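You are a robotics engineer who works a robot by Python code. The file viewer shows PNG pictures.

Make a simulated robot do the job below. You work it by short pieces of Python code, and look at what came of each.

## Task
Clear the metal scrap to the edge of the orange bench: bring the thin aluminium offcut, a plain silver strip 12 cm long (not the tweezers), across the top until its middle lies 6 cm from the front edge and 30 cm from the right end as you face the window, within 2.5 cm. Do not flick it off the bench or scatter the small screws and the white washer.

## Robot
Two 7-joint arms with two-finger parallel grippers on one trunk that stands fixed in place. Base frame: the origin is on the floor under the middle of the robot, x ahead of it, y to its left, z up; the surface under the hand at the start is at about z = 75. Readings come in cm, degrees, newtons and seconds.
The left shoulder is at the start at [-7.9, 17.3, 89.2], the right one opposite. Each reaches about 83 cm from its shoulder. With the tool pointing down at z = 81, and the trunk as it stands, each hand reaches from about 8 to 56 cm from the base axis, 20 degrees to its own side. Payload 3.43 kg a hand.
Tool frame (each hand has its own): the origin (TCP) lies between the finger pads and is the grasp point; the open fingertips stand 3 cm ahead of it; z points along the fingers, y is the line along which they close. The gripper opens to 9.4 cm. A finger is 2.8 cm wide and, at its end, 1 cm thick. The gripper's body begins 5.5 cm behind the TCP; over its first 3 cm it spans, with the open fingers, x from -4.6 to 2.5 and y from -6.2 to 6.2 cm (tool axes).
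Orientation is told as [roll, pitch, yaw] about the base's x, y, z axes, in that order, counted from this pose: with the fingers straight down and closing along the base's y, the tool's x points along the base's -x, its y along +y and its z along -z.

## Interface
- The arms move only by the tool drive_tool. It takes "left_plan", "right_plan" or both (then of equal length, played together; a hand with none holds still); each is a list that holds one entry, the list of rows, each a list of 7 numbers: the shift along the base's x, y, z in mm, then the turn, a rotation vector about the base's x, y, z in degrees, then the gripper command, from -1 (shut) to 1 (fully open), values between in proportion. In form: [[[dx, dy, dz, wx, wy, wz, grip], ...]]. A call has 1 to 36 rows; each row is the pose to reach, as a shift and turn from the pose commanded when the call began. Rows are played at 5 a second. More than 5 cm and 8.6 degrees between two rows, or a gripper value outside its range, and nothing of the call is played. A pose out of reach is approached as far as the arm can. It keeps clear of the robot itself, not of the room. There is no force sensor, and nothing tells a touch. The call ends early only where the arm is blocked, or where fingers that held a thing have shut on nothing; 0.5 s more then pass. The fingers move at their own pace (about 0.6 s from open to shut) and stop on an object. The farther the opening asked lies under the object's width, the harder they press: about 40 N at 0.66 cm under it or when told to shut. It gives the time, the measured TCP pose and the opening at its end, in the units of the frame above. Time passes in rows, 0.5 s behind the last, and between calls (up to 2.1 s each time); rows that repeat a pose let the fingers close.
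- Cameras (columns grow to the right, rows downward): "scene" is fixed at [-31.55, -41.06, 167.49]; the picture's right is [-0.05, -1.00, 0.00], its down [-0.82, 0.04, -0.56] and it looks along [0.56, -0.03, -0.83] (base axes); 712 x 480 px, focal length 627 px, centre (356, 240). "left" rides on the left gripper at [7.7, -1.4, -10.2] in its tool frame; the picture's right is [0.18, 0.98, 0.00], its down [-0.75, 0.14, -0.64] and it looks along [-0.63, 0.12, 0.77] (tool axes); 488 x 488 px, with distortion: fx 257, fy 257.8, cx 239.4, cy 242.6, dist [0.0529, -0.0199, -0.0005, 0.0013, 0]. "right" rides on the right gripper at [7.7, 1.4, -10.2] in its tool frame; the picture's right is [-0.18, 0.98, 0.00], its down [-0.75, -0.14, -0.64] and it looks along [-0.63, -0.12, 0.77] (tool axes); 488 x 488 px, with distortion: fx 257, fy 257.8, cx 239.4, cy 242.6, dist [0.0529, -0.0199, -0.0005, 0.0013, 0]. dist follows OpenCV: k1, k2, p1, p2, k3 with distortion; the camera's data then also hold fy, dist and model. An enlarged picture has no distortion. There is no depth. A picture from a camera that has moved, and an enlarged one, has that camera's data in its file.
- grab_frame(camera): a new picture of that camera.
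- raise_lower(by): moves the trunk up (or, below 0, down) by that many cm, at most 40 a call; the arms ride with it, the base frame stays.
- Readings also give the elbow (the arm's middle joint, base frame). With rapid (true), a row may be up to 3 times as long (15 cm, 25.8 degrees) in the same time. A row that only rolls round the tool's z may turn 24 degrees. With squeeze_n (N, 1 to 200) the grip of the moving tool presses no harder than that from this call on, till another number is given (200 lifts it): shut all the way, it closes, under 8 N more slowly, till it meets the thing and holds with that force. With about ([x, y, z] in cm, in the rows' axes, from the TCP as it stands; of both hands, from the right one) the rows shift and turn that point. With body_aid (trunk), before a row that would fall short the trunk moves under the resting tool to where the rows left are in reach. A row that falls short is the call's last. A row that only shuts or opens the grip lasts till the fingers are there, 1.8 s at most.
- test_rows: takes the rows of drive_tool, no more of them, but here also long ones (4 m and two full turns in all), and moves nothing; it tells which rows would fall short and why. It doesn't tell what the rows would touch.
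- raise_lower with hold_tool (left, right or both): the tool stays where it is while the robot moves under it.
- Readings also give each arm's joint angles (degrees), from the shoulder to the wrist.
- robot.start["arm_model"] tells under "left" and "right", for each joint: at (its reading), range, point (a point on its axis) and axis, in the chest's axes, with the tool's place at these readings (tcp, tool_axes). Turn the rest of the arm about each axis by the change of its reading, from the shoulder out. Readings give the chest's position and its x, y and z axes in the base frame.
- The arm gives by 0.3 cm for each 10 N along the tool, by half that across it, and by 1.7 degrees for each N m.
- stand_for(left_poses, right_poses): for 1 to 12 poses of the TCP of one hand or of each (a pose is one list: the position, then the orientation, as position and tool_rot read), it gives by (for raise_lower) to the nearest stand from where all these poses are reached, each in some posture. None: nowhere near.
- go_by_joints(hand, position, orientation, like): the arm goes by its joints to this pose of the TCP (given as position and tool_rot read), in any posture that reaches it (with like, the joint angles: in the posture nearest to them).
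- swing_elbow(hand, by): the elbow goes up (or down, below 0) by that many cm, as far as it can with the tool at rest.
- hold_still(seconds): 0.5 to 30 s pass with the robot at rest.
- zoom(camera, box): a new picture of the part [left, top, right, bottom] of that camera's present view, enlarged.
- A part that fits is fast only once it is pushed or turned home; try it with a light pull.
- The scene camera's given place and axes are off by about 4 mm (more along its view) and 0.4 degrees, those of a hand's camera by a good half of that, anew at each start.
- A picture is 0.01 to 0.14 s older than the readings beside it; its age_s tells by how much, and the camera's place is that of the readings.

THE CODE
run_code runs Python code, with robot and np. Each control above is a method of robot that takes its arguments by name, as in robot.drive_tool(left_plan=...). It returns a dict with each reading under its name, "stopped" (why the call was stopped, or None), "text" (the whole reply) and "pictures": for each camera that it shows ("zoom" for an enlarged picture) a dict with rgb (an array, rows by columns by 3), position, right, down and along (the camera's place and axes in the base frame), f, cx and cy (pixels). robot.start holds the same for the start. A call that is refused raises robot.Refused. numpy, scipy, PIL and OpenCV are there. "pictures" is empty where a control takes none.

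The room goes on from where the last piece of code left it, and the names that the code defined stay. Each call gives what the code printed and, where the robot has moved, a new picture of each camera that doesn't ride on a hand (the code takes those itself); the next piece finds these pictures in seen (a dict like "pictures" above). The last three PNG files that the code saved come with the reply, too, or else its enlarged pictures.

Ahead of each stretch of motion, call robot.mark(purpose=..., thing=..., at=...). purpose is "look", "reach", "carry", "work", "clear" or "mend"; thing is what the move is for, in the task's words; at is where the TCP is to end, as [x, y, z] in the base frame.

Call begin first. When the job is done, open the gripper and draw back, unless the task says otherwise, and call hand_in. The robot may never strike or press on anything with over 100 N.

Request:
begin()

```text
The code runs in /workdir/runs/start0.
t: 0.0
left_position: [36.31, -0.56, 94.66]
left_tool_rot: [0.1, 0.0, 0.0]
left_opening: 9.4
left_joint angles: [-36.5, 27.0, 0.2, 72.1, -22.9, 84.2, 37.7]
left_elbow: [11.77, 16.7, 114.64]
right_position: [33.74, -38.93, 101.54]
right_tool_rot: [0.0, 0.0, 0.0]
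right_opening: 9.43
right_joint angles: [8.1, 8.8, -3.4, 60.3, -16.5, 95.2, -17.2]
right_elbow: [5.8, -29.43, 115.91]
trunk travel left (down, up): [-16.7, 16.8]
chest position: [-10.88, -0.06, 89.75]
chest axes: [[0.9811, 0.0002, -0.1934], [-0.0002, 1.0, 0.0], [0.1934, 0.0, 0.9811]]
at 0 s; pictures: scene
```

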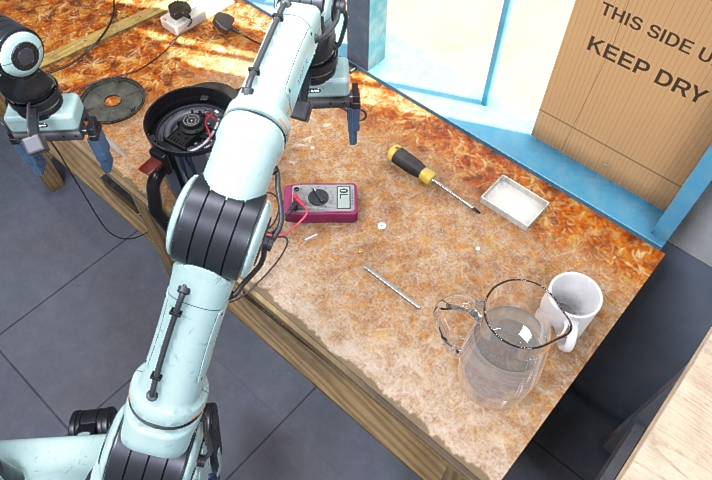

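```python
from PIL import Image
import cv2
print(robot.start.keys())
print(robot.start['text'])
def save(p,name,s=1):
    im=Image.fromarray(p['rgb'])
    if s!=1: im=im.resize((int(im.width*s),int(im.height*s)),Image.LANCZOS)
    im.save(name)
sc=robot.grab_frame(camera='scene')['pictures']['scene']
print({k:v for k,v in sc.items() if k!='rgb'})
save(sc,'s.png',2)
R=robot.grab_frame(camera='right')['pictures']['right']
L=robot.grab_frame(camera='left')['pictures']['left']
print({k:v for k,v in R.items() if k!='rgb'})
save(R,'r.png',2);save(L,'l.png',2)
```

```text
dict_keys(['stopped', 'text', 't', 'left_position', 'left_tool_rot', 'left_opening', 'left_joint angles', 'left_elbow', 'right_position', 'right_tool_rot', 'right_opening', 'right_joint angles', 'right_elbow', 'trunk travel left (down, up)', 'chest position', 'chest axes', 'pictures', 'arm_model'])
t: 0.0
left_position: [36.31, -0.56, 94.66]
left_tool_rot: [0.1, 0.0, 0.0]
left_opening: 9.4
left_joint angles: [-36.5, 27.0, 0.2, 72.1, -22.9, 84.2, 37.7]
left_elbow: [11.77, 16.7, 114.64]
right_position: [33.74, -38.93, 101.54]
right_tool_rot: [0.0, 0.0, 0.0]
right_opening: 9.43
right_joint angles: [8.1, 8.8, -3.4, 60.3, -16.5, 95.2, -17.2]
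right_elbow: [5.8, -29.43, 115.91]
trunk travel left (down, up): [-16.7, 16.8]
chest position: [-10.88, -0.06, 89.75]
chest axes: [[0.9811, 0.0002, -0.1934], [-0.0002, 1.0, 0.0], [0.1934, 0.0, 0.9811]]
{'position': array([-31.55, -41.06, 167.49]), 'right': array([-0.054 , -0.9985,  0.    ]), 'down': array([-0.8246,  0.0446, -0.5639]), 'along': array([ 0.5631, -0.0305, -0.8259]), 'f': 627.2, 'cx': 356.0, 'cy': 240.0, 'age_s': 0.07}
{'position': array([ 25.91, -37.62, 111.73]), 'right': array([ 1.835e-01,  9.830e-01, -7.000e-04]), 'down': array([ 0.7532, -0.1403,  0.6427]), 'along': array([ 0.6317, -0.1184, -0.7661]), 'f': 257.0, 'cx': 239.4, 'cy': 242.6, 'fy': 257.8, 'dist': array([ 0.0529, -0.0199, -0.0005,  0.0013,  0.    ]), 'model': 'radial', 'age_s': 0.083}
at 0 s; pictures: s.png, r.png, l.png
```

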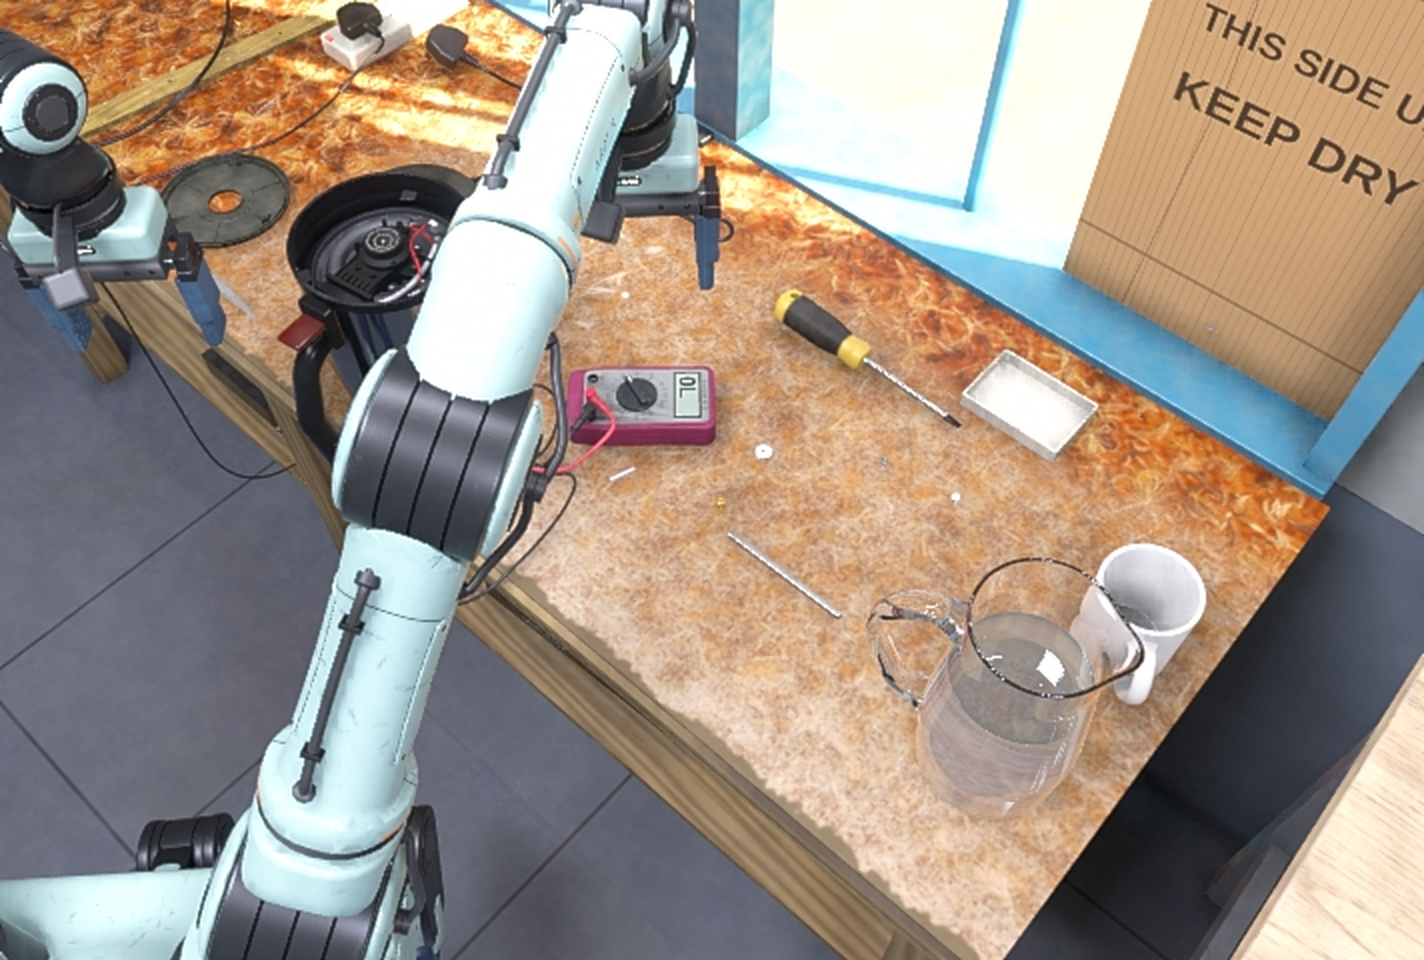

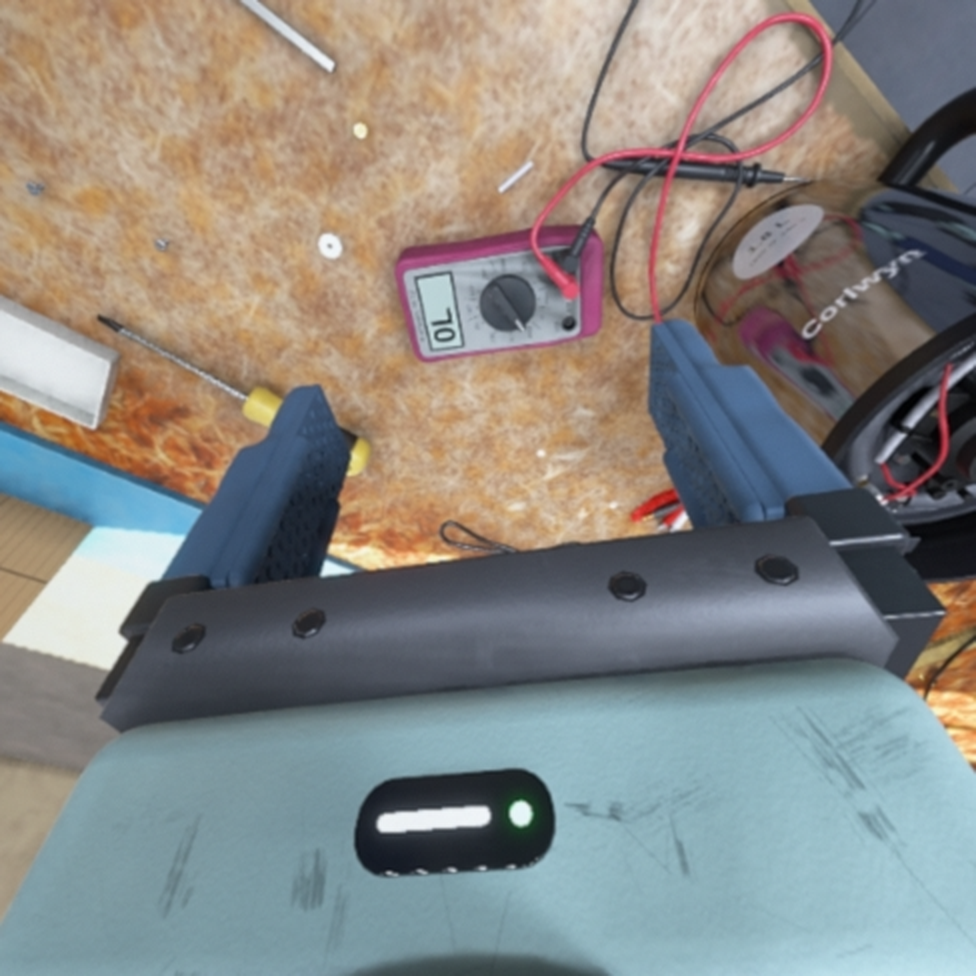

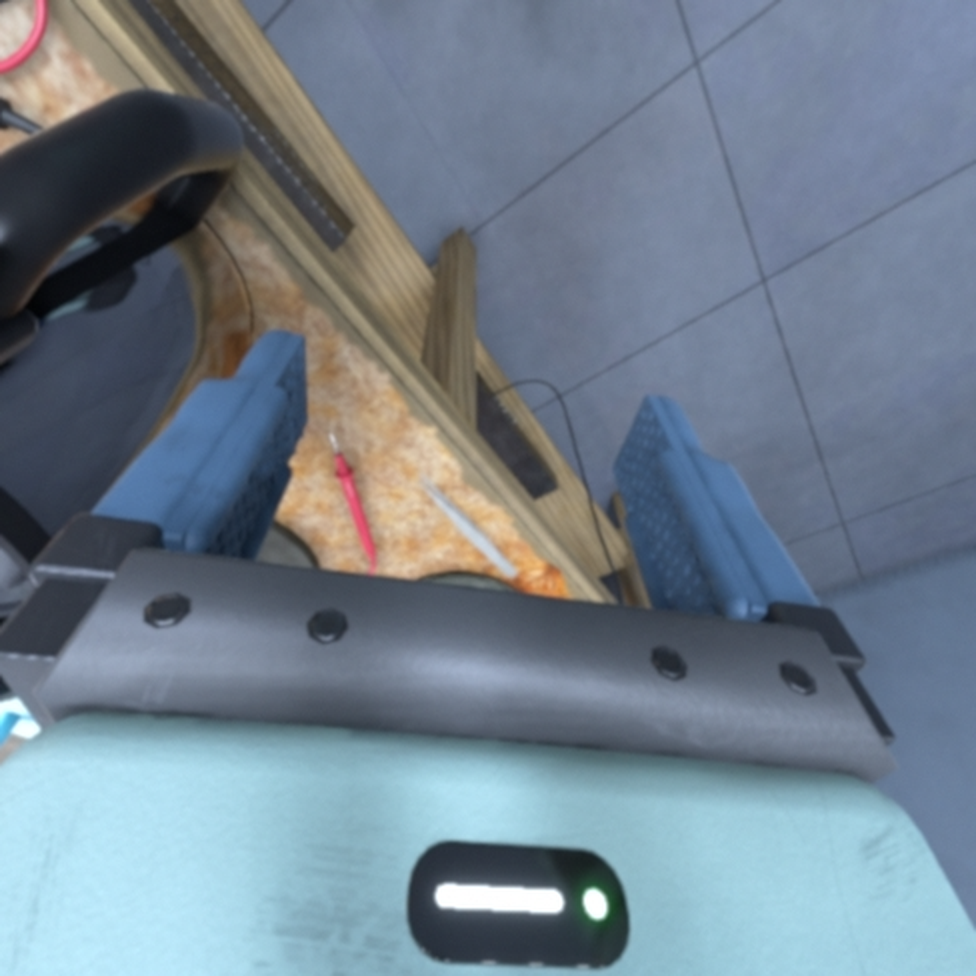

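```python
z1=robot.zoom(camera='scene',box=[335,235,455,325])['pictures']['zoom']
print({k:v for k,v in z1.items() if k!='rgb'}, z1['rgb'].shape)
save(z1,'z1.png',1.5)
z2=robot.zoom(camera='left',box=[190,215,290,315])['pictures']['zoom']
save(z2,'z2.png',1.5)
z3=robot.zoom(camera='right',box=[100,0,220,120])['pictures']['zoom']
save(z3,'z3.png',1.5)
print({k:v for k,v in z3.items() if k!='rgb'}, z3['rgb'].shape)
def ray(p,u,v):
    if 'dist' in p and p.get('dist') is not None:
        K=np.array([[p['f'],0,p['cx']],[0,p.get('fy',p['f']),p['cy']],[0,0,1]])
        x,y=cv2.undistortPoints(np.array([[[u,v]]],float),K,np.array(p['dist'],float))[0,0]
    else:
        x=(u-p['cx'])/p['f'];y=(v-p['cy'])/p.get('fy',p['f'])
    d=x*np.array(p['right'])+y*np.array(p['down'])+np.array(p['along'])
    return np.array(p['position'],float),d/np.linalg.norm(d)
def onz(p,u,v,z=75):
    o,d=ray(p,u,v);return o+d*(z-o[2])/d[2]
def tri(*obs):
    A=np.zeros((3,3));b=np.zeros(3);rs=[]
    for p,u,v in obs:
        o,d=ray(p,u,v);M=np.eye(3)-np.outer(d,d);A+=M;b+=M@o;rs.append((o,M))
    X=np.linalg.solve(A,b)
    return X,[np.linalg.norm(M@(X-o)) for o,M in rs]
def proj(p,X):
    d=np.array(X,float)-p['position'];c=np.array([d@p['right'],d@p['down'],d@p['along']])
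    if p.get('dist') is not None:
        K=np.array([[p['f'],0,p['cx']],[0,p.get('fy',p['f']),p['cy']],[0,0,1]])
        return cv2.projectPoints(c[None],np.zeros(3),np.zeros(3),K,np.array(p['dist'],float))[0].ravel()
    return np.array([p['cx']+p['f']*c[0]/c[2],p['cy']+p.get('fy',p['f'])*c[1]/c[2]])
np.set_printoptions(precision=2,suppress=True)
for n,a,b in [('washer',(763,452),(330,245)),('brass',(720,502),(360,130)),('stripend',(730,536),(332,67)),('sdtip',(960,425),(99,318)),('screw',(955,497),(36,187)),('screw2',(884,461),(162,244)),('pin',(611,480),(532,164)),('pin2',(634,469),(500,190))]:
    print(n,tri((sc,a[0]/2,a[1]/2),(R,b[0]/2,b[1]/2)),onz(sc,a[0]/2,a[1]/2),onz(R,b[0]/2,b[1]/2))
print(onz(sc,365,268),onz(sc,420,307.5))
```

```text
{'position': array([-31.55, -41.06, 167.49]), 'right': array([-0.054 , -0.9985,  0.    ]), 'down': array([-0.8246,  0.0446, -0.5639]), 'along': array([ 0.5631, -0.0305, -0.8259]), 'f': 3345.1, 'cx': 148.0, 'cy': 26.7, 'age_s': 0.07} (480, 712, 3)
{'position': array([ 25.91, -37.62, 111.73]), 'right': array([ 1.835e-01,  9.830e-01, -7.000e-04]), 'down': array([ 0.7532, -0.1403,  0.6427]), 'along': array([ 0.6317, -0.1184, -0.7661]), 'f': 1066.1, 'cx': 567.1, 'cy': 978.6, 'age_s': 0.083} (488, 488, 3)
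washer (array([ 33.9 , -49.14,  75.52]), [np.float64(0.08606493615574191), np.float64(0.08606493615574286)]) [ 34.33 -49.26  75.  ] [ 33.98 -49.22  75.  ]
brass (array([ 28.36, -44.98,  76.14]), [np.float64(0.030070907438440073), np.float64(0.030070907438457715)]) [ 29.13 -45.05  75.  ] [ 28.43 -45.18  75.  ]
stripend (array([ 25.51, -45.72,  75.09]), [np.float64(0.010420497313405655), np.float64(0.010420497313397293)]) [ 25.56 -45.72  75.  ] [ 25.51 -45.75  75.  ]
sdtip (array([ 35.89, -67.32,  75.34]), [np.float64(0.24717376332181634), np.float64(0.24717376332181057)]) [ 36.4 -67.6  75. ] [ 35.79 -67.35  75.  ]
screw (array([ 27.85, -65.45,  75.72]), [np.float64(0.24219071152807778), np.float64(0.24219071152806546)]) [ 28.53 -65.84  75.  ] [ 27.75 -65.75  75.  ]
screw2 (array([ 32.02, -59.76,  75.8 ]), [np.float64(0.19201183028714064), np.float64(0.19201183028716148)]) [ 32.74 -60.08  75.  ] [ 32.03 -60.06  75.  ]
pin (array([ 31.89, -35.5 ,  75.15]), [np.float64(0.01467120278839427), np.float64(0.014671202788412224)]) [ 32.   -35.47  75.  ] [ 31.92 -35.5   75.  ]
pin2 (array([ 32.82, -37.59,  75.38]), [np.float64(0.02701571670923175), np.float64(0.027015716709242195)]) [ 33.08 -37.55  75.  ] [ 32.89 -37.61  75.  ]
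[ 25.56 -45.72  75.  ] [ 17.36 -54.37  75.  ]
at 0 s; pictures: z1.png, z2.png, z3.png
```

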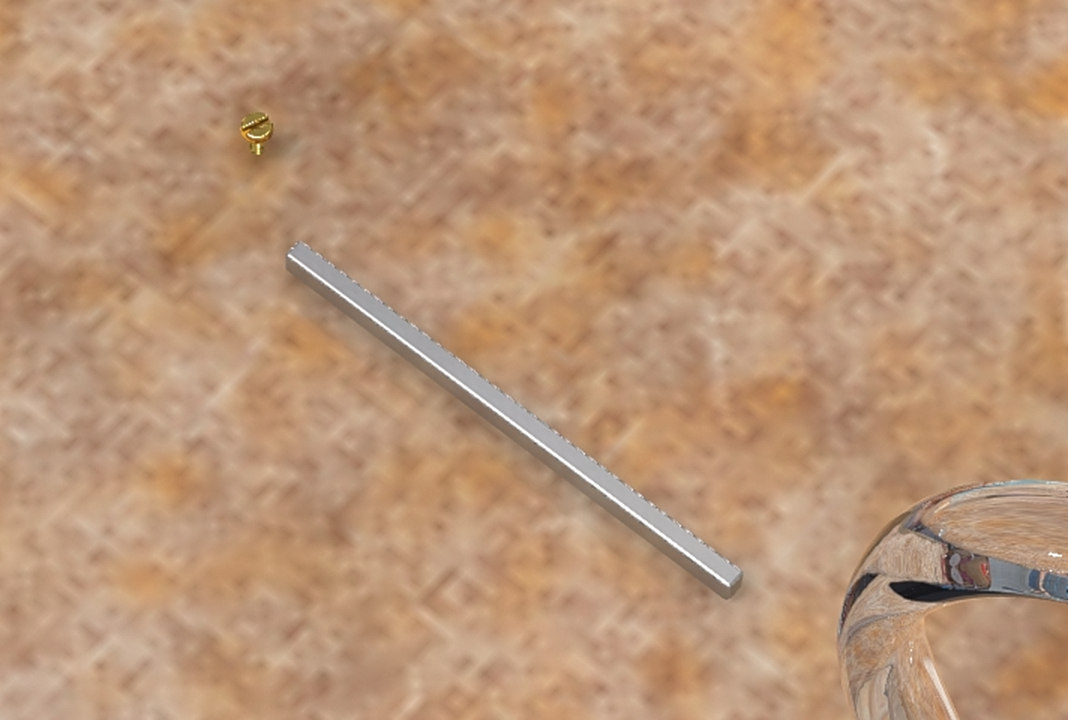

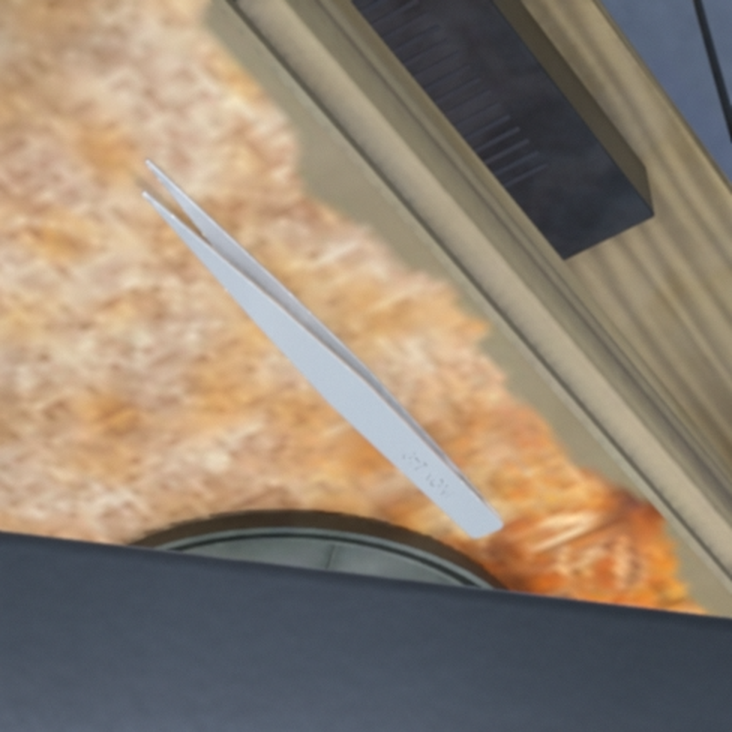

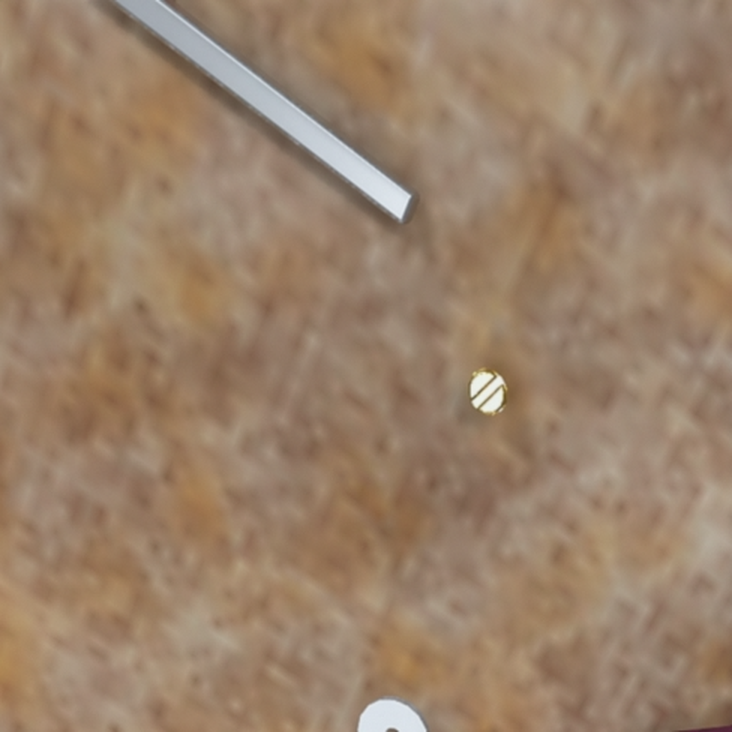

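```python
e1=robot.zoom(camera='scene',box=[225,265,385,373])['pictures']['zoom'];save(e1,'e1.png',1.5)
e2=robot.zoom(camera='scene',box=[400,372,560,480])['pictures']['zoom'];save(e2,'e2.png',1.5)
e3=robot.zoom(camera='scene',box=[552,225,712,333])['pictures']['zoom'];save(e3,'e3.png',1.5)
```

```text
at 0 s; pictures: e1.png, e2.png, e3.png
```

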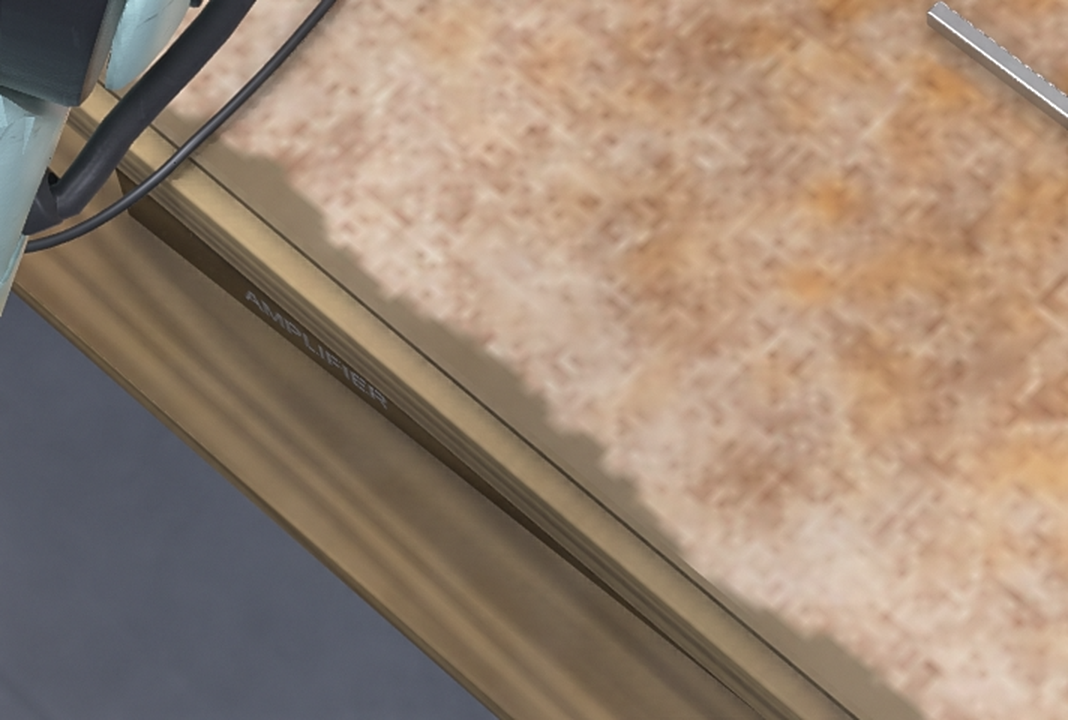

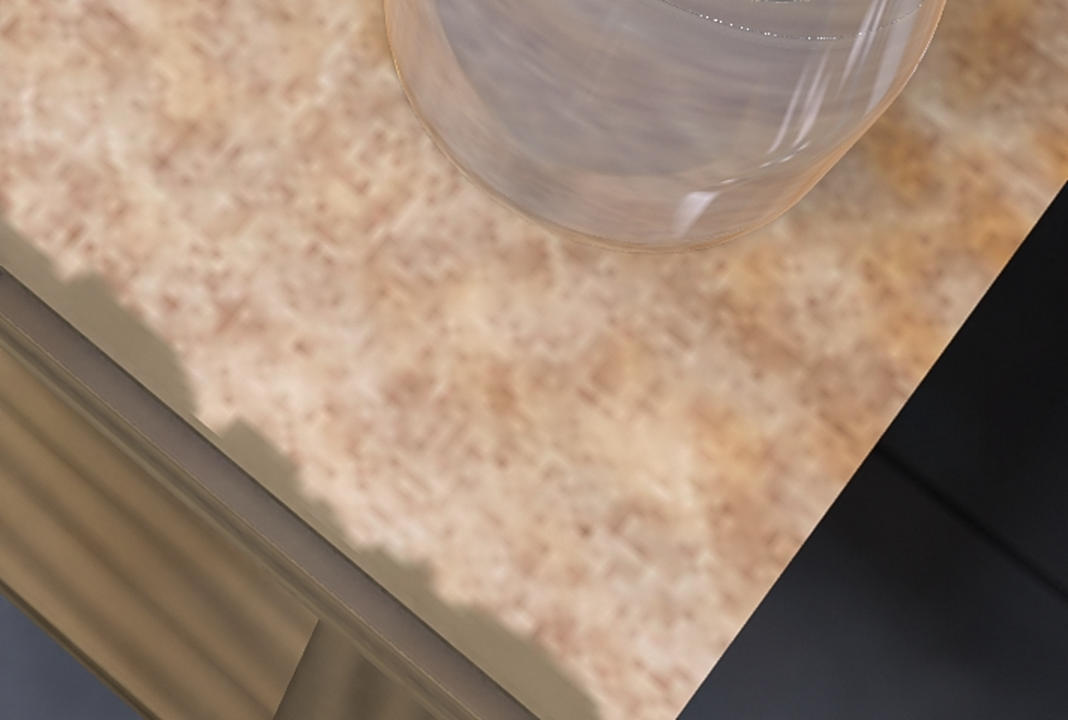

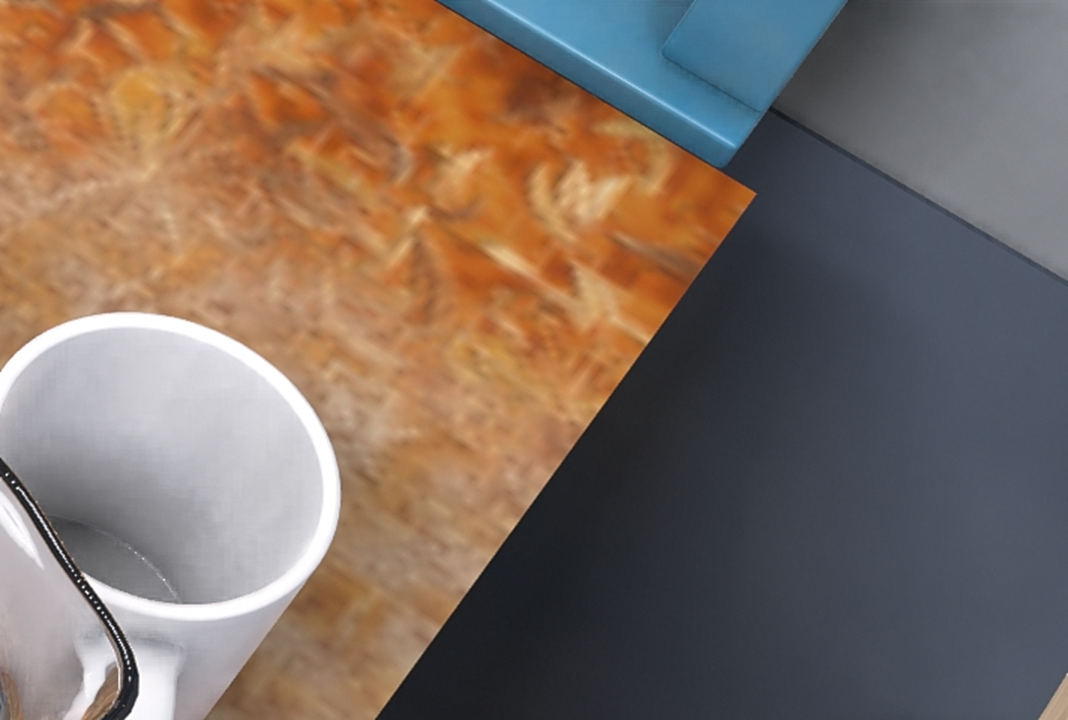

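```python
zt=75.0
F=np.array([onz(e1,195/1.5,160/1.5,zt),onz(e1,500/1.5,418/1.5,zt),onz(e1,855/1.5,718/1.5,zt),onz(e2,2/1.5,268/1.5,zt),onz(e2,540/1.5,718/1.5,zt)])
E=np.array([onz(e2,677/1.5,718/1.5,zt),onz(e2,1066/1.5,182/1.5,zt),onz(e3,376/1.5,718/1.5,zt),onz(e3,756/1.5,193/1.5,zt)])
print(F,E)
def fit(P):
    c=P[:,:2].mean(0);u,s,vt=np.linalg.svd(P[:,:2]-c);return c,vt[0],s
cf,df,s=fit(F);print(cf,df,s,np.degrees(np.arctan2(df[1],df[0])))
ce,de,s=fit(E);print(ce,de,s,np.degrees(np.arctan2(de[1],de[0])))
t=np.linalg.solve(np.c_[df,-de],ce-cf);C=cf+t[0]*df
U=df*np.sign(df[0]); V=de*np.sign(de[0])
print('corner',C,U,V)
def b(P): return np.linalg.solve(np.c_[U,V],np.array(P)[:2]-C)
A=onz(z1,295/1.5,248/1.5,75.4);B=onz(z1,736/1.5,578/1.5,75.4)
print(A,B,np.linalg.norm(A-B),b(A),b(B),b((A+B)/2),(A+B)/2,np.degrees(np.arctan2(*(A-B)[1::-1])))
G=C+30*U+6*V;print('goal',G)
print('back corner',b(E[-1]))
# ortho view
big=robot.zoom(camera='scene',box=[220,180,665,480])['pictures']['zoom']
res=16
us=np.arange(65,-5,-1/res);vs=np.arange(50,-5,-1/res)
uu,vv=np.meshgrid(us,vs)
P=np.concatenate([C+uu[...,None]*U+vv[...,None]*V,np.full(uu.shape+(1,),75.)],-1)-big['position']
zc=P@big['along'];mx=big['cx']+big['f']*(P@big['right'])/zc;my=big['cy']+big['f']*(P@big['down'])/zc
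o=cv2.remap(big['rgb'],mx.astype('f4'),my.astype('f4'),cv2.INTER_CUBIC)
cv2.circle(o,(int((65-30)*res),int((50-6)*res)),int(2.5*res),(0,255,0),2)
cv2.line(o,(0,50*res),(65*res,50*res),(0,0,255),1);cv2.line(o,(65*res,0),(65*res,50*res),(0,0,255),1)
Image.fromarray(o).save('o.png')
j=robot.zoom(camera='scene',box=[410,260,632,410])['pictures']['zoom'];save(j,'j.png',1.5)
print(robot.start['arm_model']['right'])
```

```text
[[ 22.4  -26.69  75.  ]
 [ 14.72 -34.41  75.  ]
 [  6.5  -42.68  75.  ]
 [ -0.16 -49.42  75.  ]
 [-10.48 -59.91  75.  ]] [[-10.64 -62.82  75.  ]
 [  0.53 -73.85  75.  ]
 [ 11.13 -84.33  75.  ]
 [ 25.61 -98.61  75.  ]]
[  6.6  -42.62] [-0.7  -0.71] [36.32  0.05] -134.7121080487616
[  6.65 -79.9 ] [ 0.71 -0.7 ] [37.6   0.01] -44.64100780907252
corner [-12.04 -61.44] [0.7  0.71] [ 0.71 -0.7 ]
[ 25.72 -45.74  75.4 ] [ 17.19 -54.36  75.4 ] 12.120708890016973 [37.7  15.78] [25.58 15.79] [31.64 15.79] [ 21.46 -50.05  75.4 ] 45.31177772054529
goal [ 13.34 -44.34]
back corner [ 0.01 52.9 ]
{'at': [8.09, 8.8, -3.41, 60.26, -16.49, 95.22, -17.19], 'range': [[-129.0, 129.0], [-84.0, 118.0], [-147.0, 147.0], [2.0, 147.0], [-164.0, 164.0], [-115.0, 115.0], [-172.0, 172.0]], 'point': [[3.0, -11.92, -14.85], [3.0, -17.34, 0.0], [4.46, -20.82, 8.91], [11.32, -29.39, 28.94], [18.8, -33.07, 34.76], [37.33, -39.02, 40.29], [38.69, -39.01, 33.43]], 'axis': [[0.0, 0.3429, -0.9394], [0.1407, 0.93, 0.3395], [0.1514, -0.3591, 0.921], [0.1987, 0.9237, 0.3275], [0.9158, -0.294, 0.2735], [0.2896, 0.9554, 0.0573], [0.1937, 0.0001, -0.9811]], 'slides': [False, False, False, False, False, False, False], 'tcp': [41.31, -39.01, 20.18], 'tool_axes': [[-0.9811, -0.0003, -0.1937], [-0.0003, 1.0, 0.0], [0.1937, 0.0001, -0.9811]]}
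at 0 s; pictures: o.png, j.png
```

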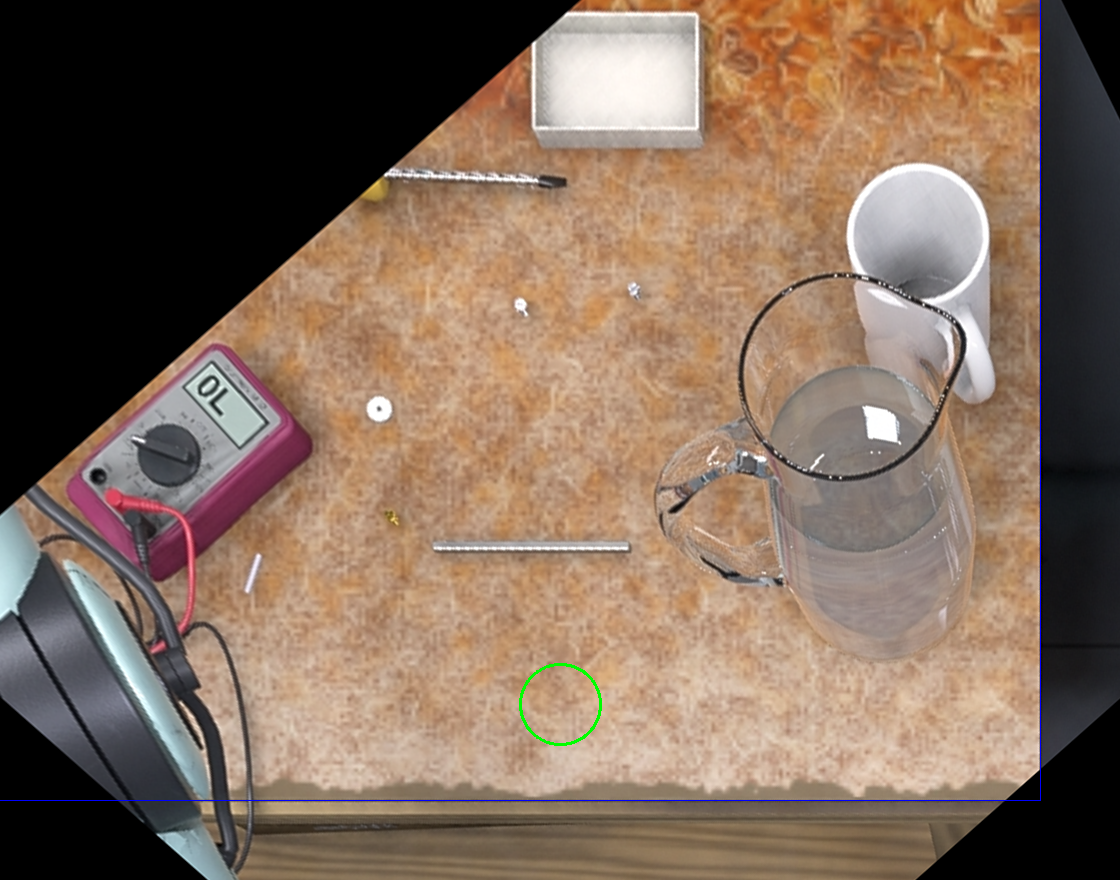

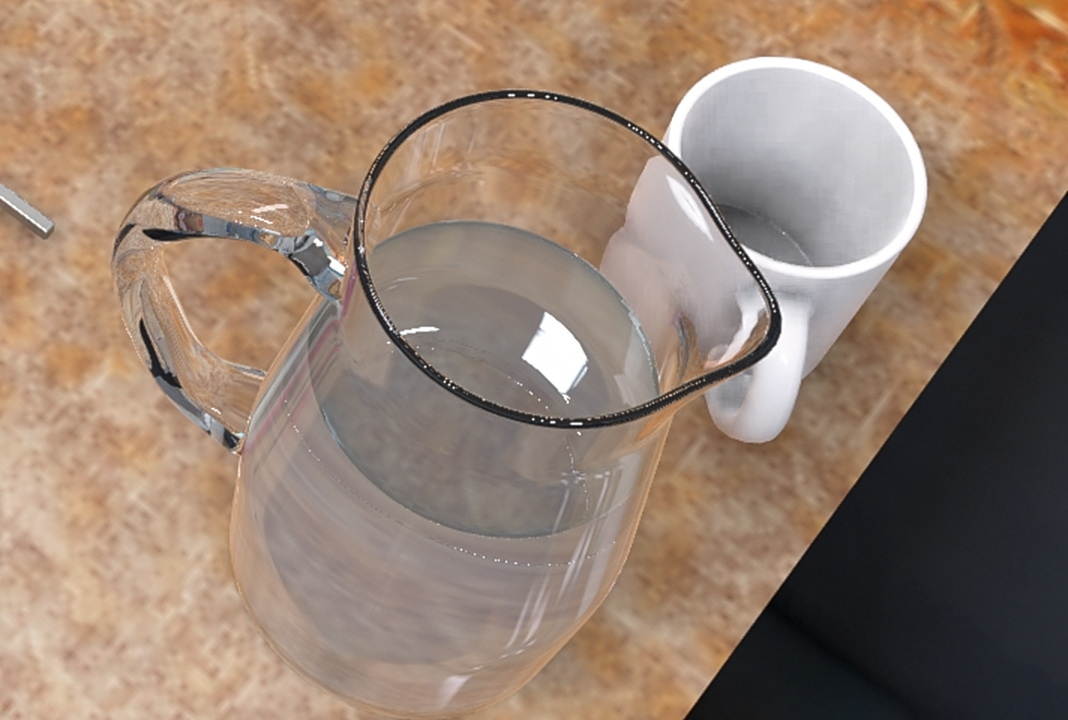

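```python
from scipy.spatial.transform import Rotation as Ro
for z in (92,96,100):
    k=onz(sc,195,118,z);print('kettle',k,b(k),np.linalg.norm(onz(sc,144,122,z)-k))
M=(A+B)/2
p0=np.array(robot.start['right_position'])
print(b(p0))
pre=np.r_[M[:2]+0.5*U,83.0]
def gripcmd(w): return 2*w/9.4-1
def prof(n,acc=3):
    w=np.array([min(1,(i+1)/acc,(n-i)/acc) for i in range(n)]);return np.cumsum(w)/w.sum()
n=18
s=prof(n)
rows=[]
for si in s:
    sxy=1-(1-si)**1.5; sz=si**1.5
    d=(pre-p0)*10*np.array([sxy,sxy,sz])
    rows.append([*map(float,d),0,0,float(-134.7*si),float(1+(gripcmd(3.0)-1)*si)])
print(np.array(rows))
r=robot.test_rows(right_plan=[rows]);print(r['text'])
g=np.r_[pre[:2],78.1];g2=np.r_[G+0.5*U,78.1]
rr=rows+[[*map(float,(q-p0)*10),0,0,-134.7,-0.4] for q in (g,(g+g2)/2,g2,g2+[0,0,12])]
r=robot.test_rows(right_plan=[rr]);print(r['text'])
f=robot.zoom(camera='scene',box=[0,60,180,190])['pictures']['zoom'];save(f,'f.png',1.5)
f=robot.zoom(camera='scene',box=[240,20,420,150])['pictures']['zoom'];save(f,'f2.png',1.5)
# keep sharp start views of the hand camera for later triangulation
Rz=[robot.zoom(camera='right',box=bx)['pictures']['zoom'] for bx in ([0,0,200,200],[100,0,300,200])]
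f=robot.zoom(camera='right',box=[80,100,400,320])['pictures']['zoom'];save(f,'f3.png',2)
```

```text
kettle [ 46.17 -18.17  92.  ] [71.69 10.92] 8.444093432188534
kettle [ 42.05 -19.39  96.  ] [67.93  8.85] 7.99666498168179
kettle [ 37.93 -20.6  100.  ] [64.18  6.77] 7.54923653117505
[48.19 16.69]
[[  -3.71   -3.35   -0.56    0.      0.     -2.81    0.97]
 [ -11.01   -9.93   -2.9     0.      0.     -8.42    0.91]
 [ -21.66  -19.54   -8.19    0.      0.    -16.84    0.83]
 [ -31.93  -28.81  -15.05    0.      0.    -25.26    0.74]
 [ -41.82  -37.73  -23.18    0.      0.    -33.67    0.66]
 [ -51.3   -46.29  -32.39    0.      0.    -42.09    0.57]
 [ -60.36  -54.46  -42.58    0.      0.    -50.51    0.49]
 [ -68.98  -62.24  -53.65    0.      0.    -58.93    0.4 ]
 [ -77.13  -69.59  -65.55    0.      0.    -67.35    0.32]
 [ -84.79  -76.5   -78.22    0.      0.    -75.77    0.23]
 [ -91.92  -82.93  -91.61    0.      0.    -84.19    0.15]
 [ -98.47  -88.85 -105.69    0.      0.    -92.61    0.06]
 [-104.4   -94.2  -120.42    0.      0.   -101.02   -0.02]
 [-109.63  -98.91 -135.78    0.      0.   -109.44   -0.11]
 [-114.04 -102.9  -151.75    0.      0.   -117.86   -0.19]
 [-117.45 -105.97 -168.29    0.      0.   -126.28   -0.28]
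 [-118.96 -107.33 -179.64    0.      0.   -131.89   -0.33]
 [-119.32 -107.65 -185.4     0.      0.   -134.7    -0.36]]
every row is in reach
every row is in reach
at 0 s; pictures: scene, f.png, f2.png, f3.png
```

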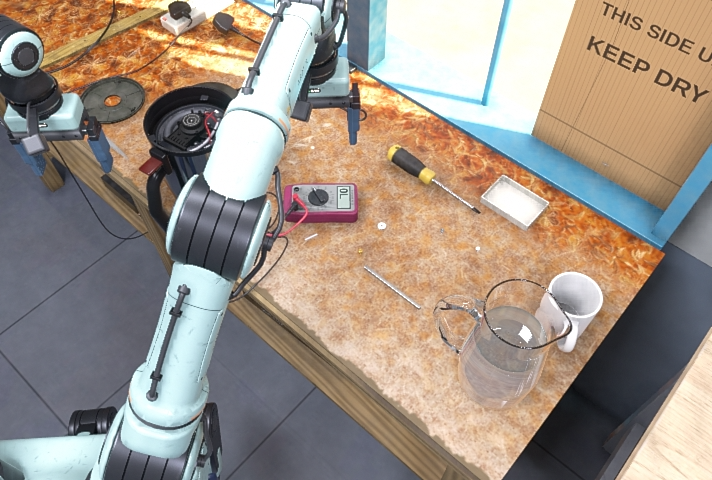

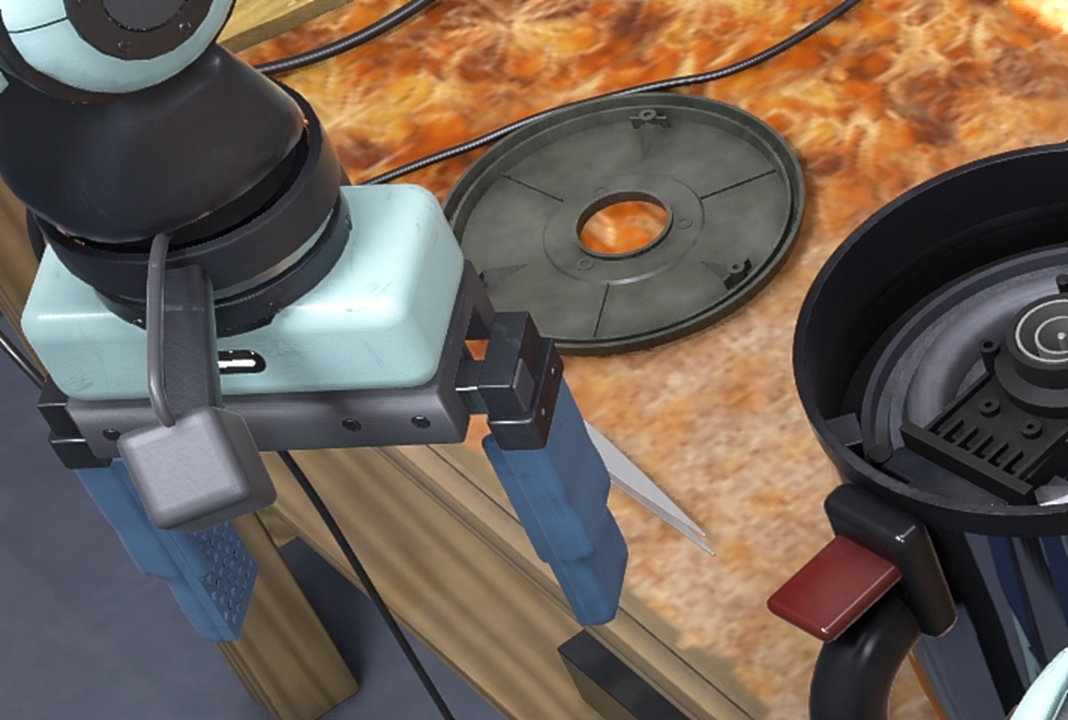

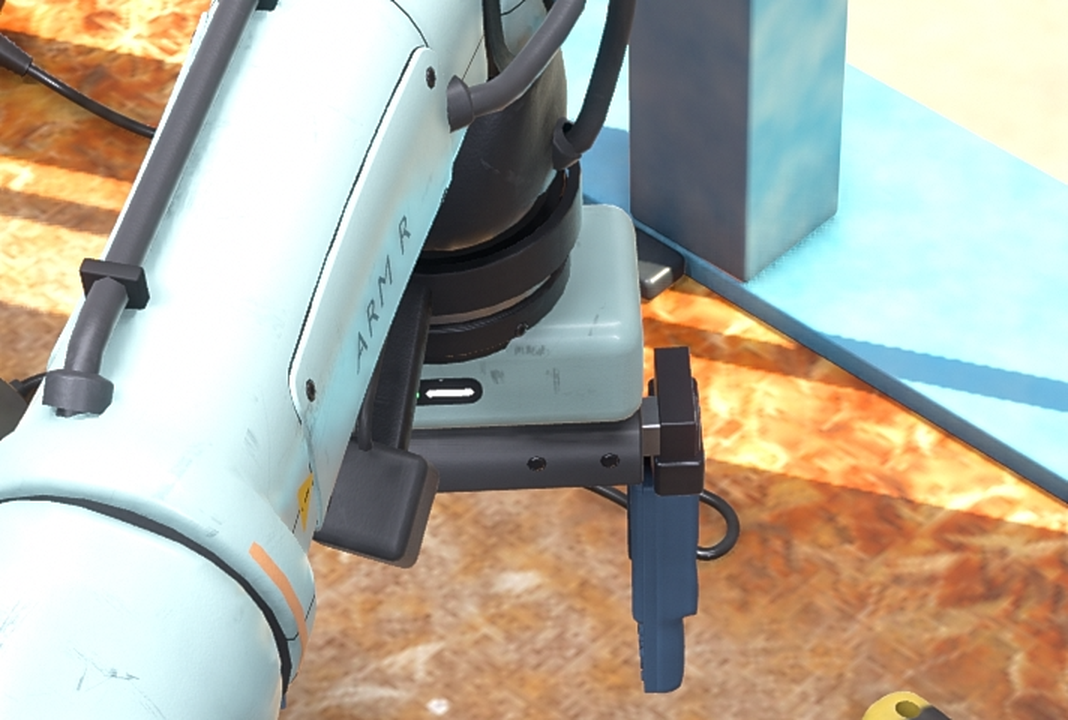

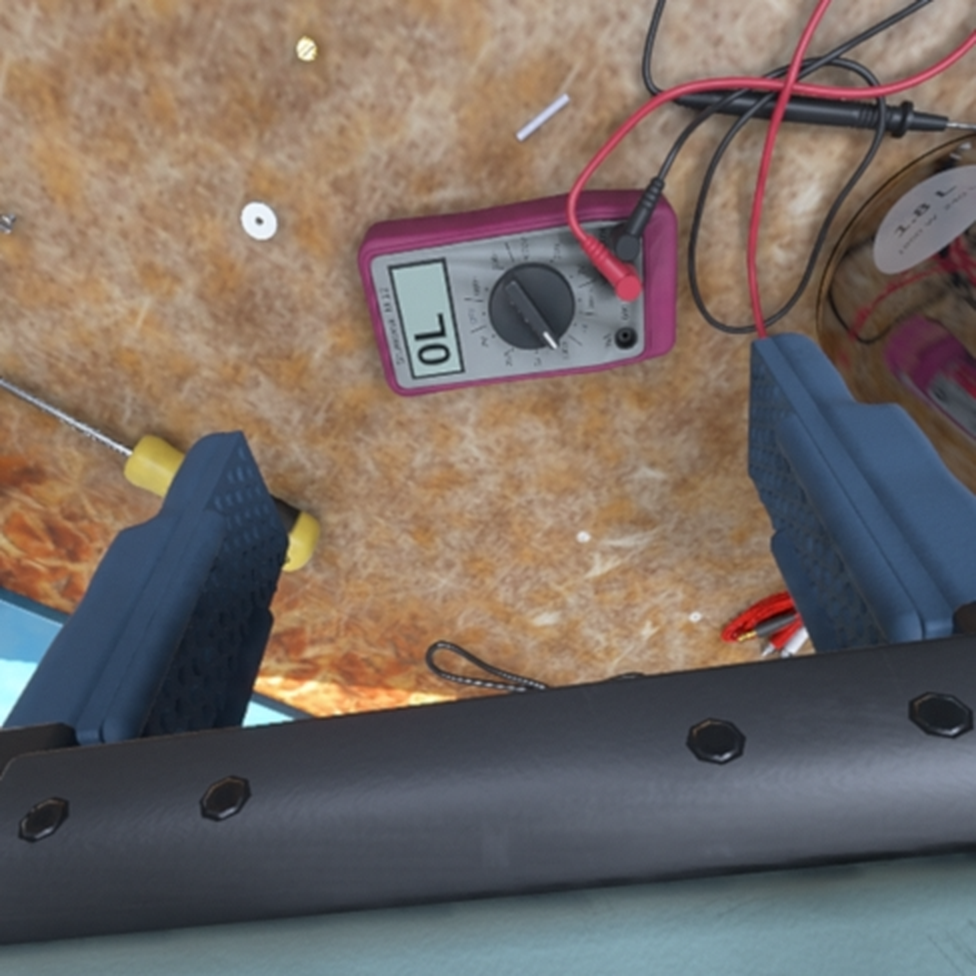

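```python
robot.mark(purpose='reach',thing='thin aluminium offcut',at=[float(pre[0]),float(pre[1]),78.1])
r=robot.drive_tool(right_plan=[rows]);print(r['text'])
R2=robot.grab_frame(camera='right')['pictures']['right'];save(R2,'r.png',2)
R2z=robot.zoom(camera='right',box=[140,40,340,240])['pictures']['zoom'];save(R2z,'rz.png',2)
print({k:v for k,v in R2.items() if k!='rgb'})
print(proj(R2,A)*2,proj(R2,B)*2)
```

```text
t: 4.2
left_position: [36.3, -0.55, 94.66]
left_tool_rot: [0.1, 0.0, 0.0]
left_opening: 9.4
left_joint angles: [-36.4, 27.0, 0.2, 72.1, -22.9, 84.2, 37.7]
left_elbow: [11.78, 16.68, 114.98]
right_position: [21.67, -49.79, 83.01]
right_tool_rot: [0.0, 0.1, -134.9]
right_opening: 3.1
right_joint angles: [22.8, 3.7, -20.5, 97.7, -6.2, 57.3, 92.3]
right_elbow: [2.21, -31.15, 116.49]
right joints allow a turn about the tool's z of: [80.0, -260.0]
trunk travel left (down, up): [-16.7, 16.8]
chest position: [-10.88, -0.06, 89.75]
chest axes: [[0.9811, 0.0, -0.1934], [0.0, 1.0, 0.0], [0.1934, 0.0, 0.9811]]
{'position': array([ 28.08, -45.38,  93.23]), 'right': array([ 0.57, -0.82, -0.  ]), 'down': array([-0.63, -0.44,  0.64]), 'along': array([-0.53, -0.36, -0.77]), 'f': 257.0, 'cx': 239.4, 'cy': 242.6, 'fy': 257.8, 'dist': array([ 0.05, -0.02, -0.  ,  0.  ,  0.  ]), 'model': 'radial', 'age_s': 0.08}
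[444.78 143.62] [507.91 470.52]
at 4 s; pictures: scene, r.png, rz.png
```

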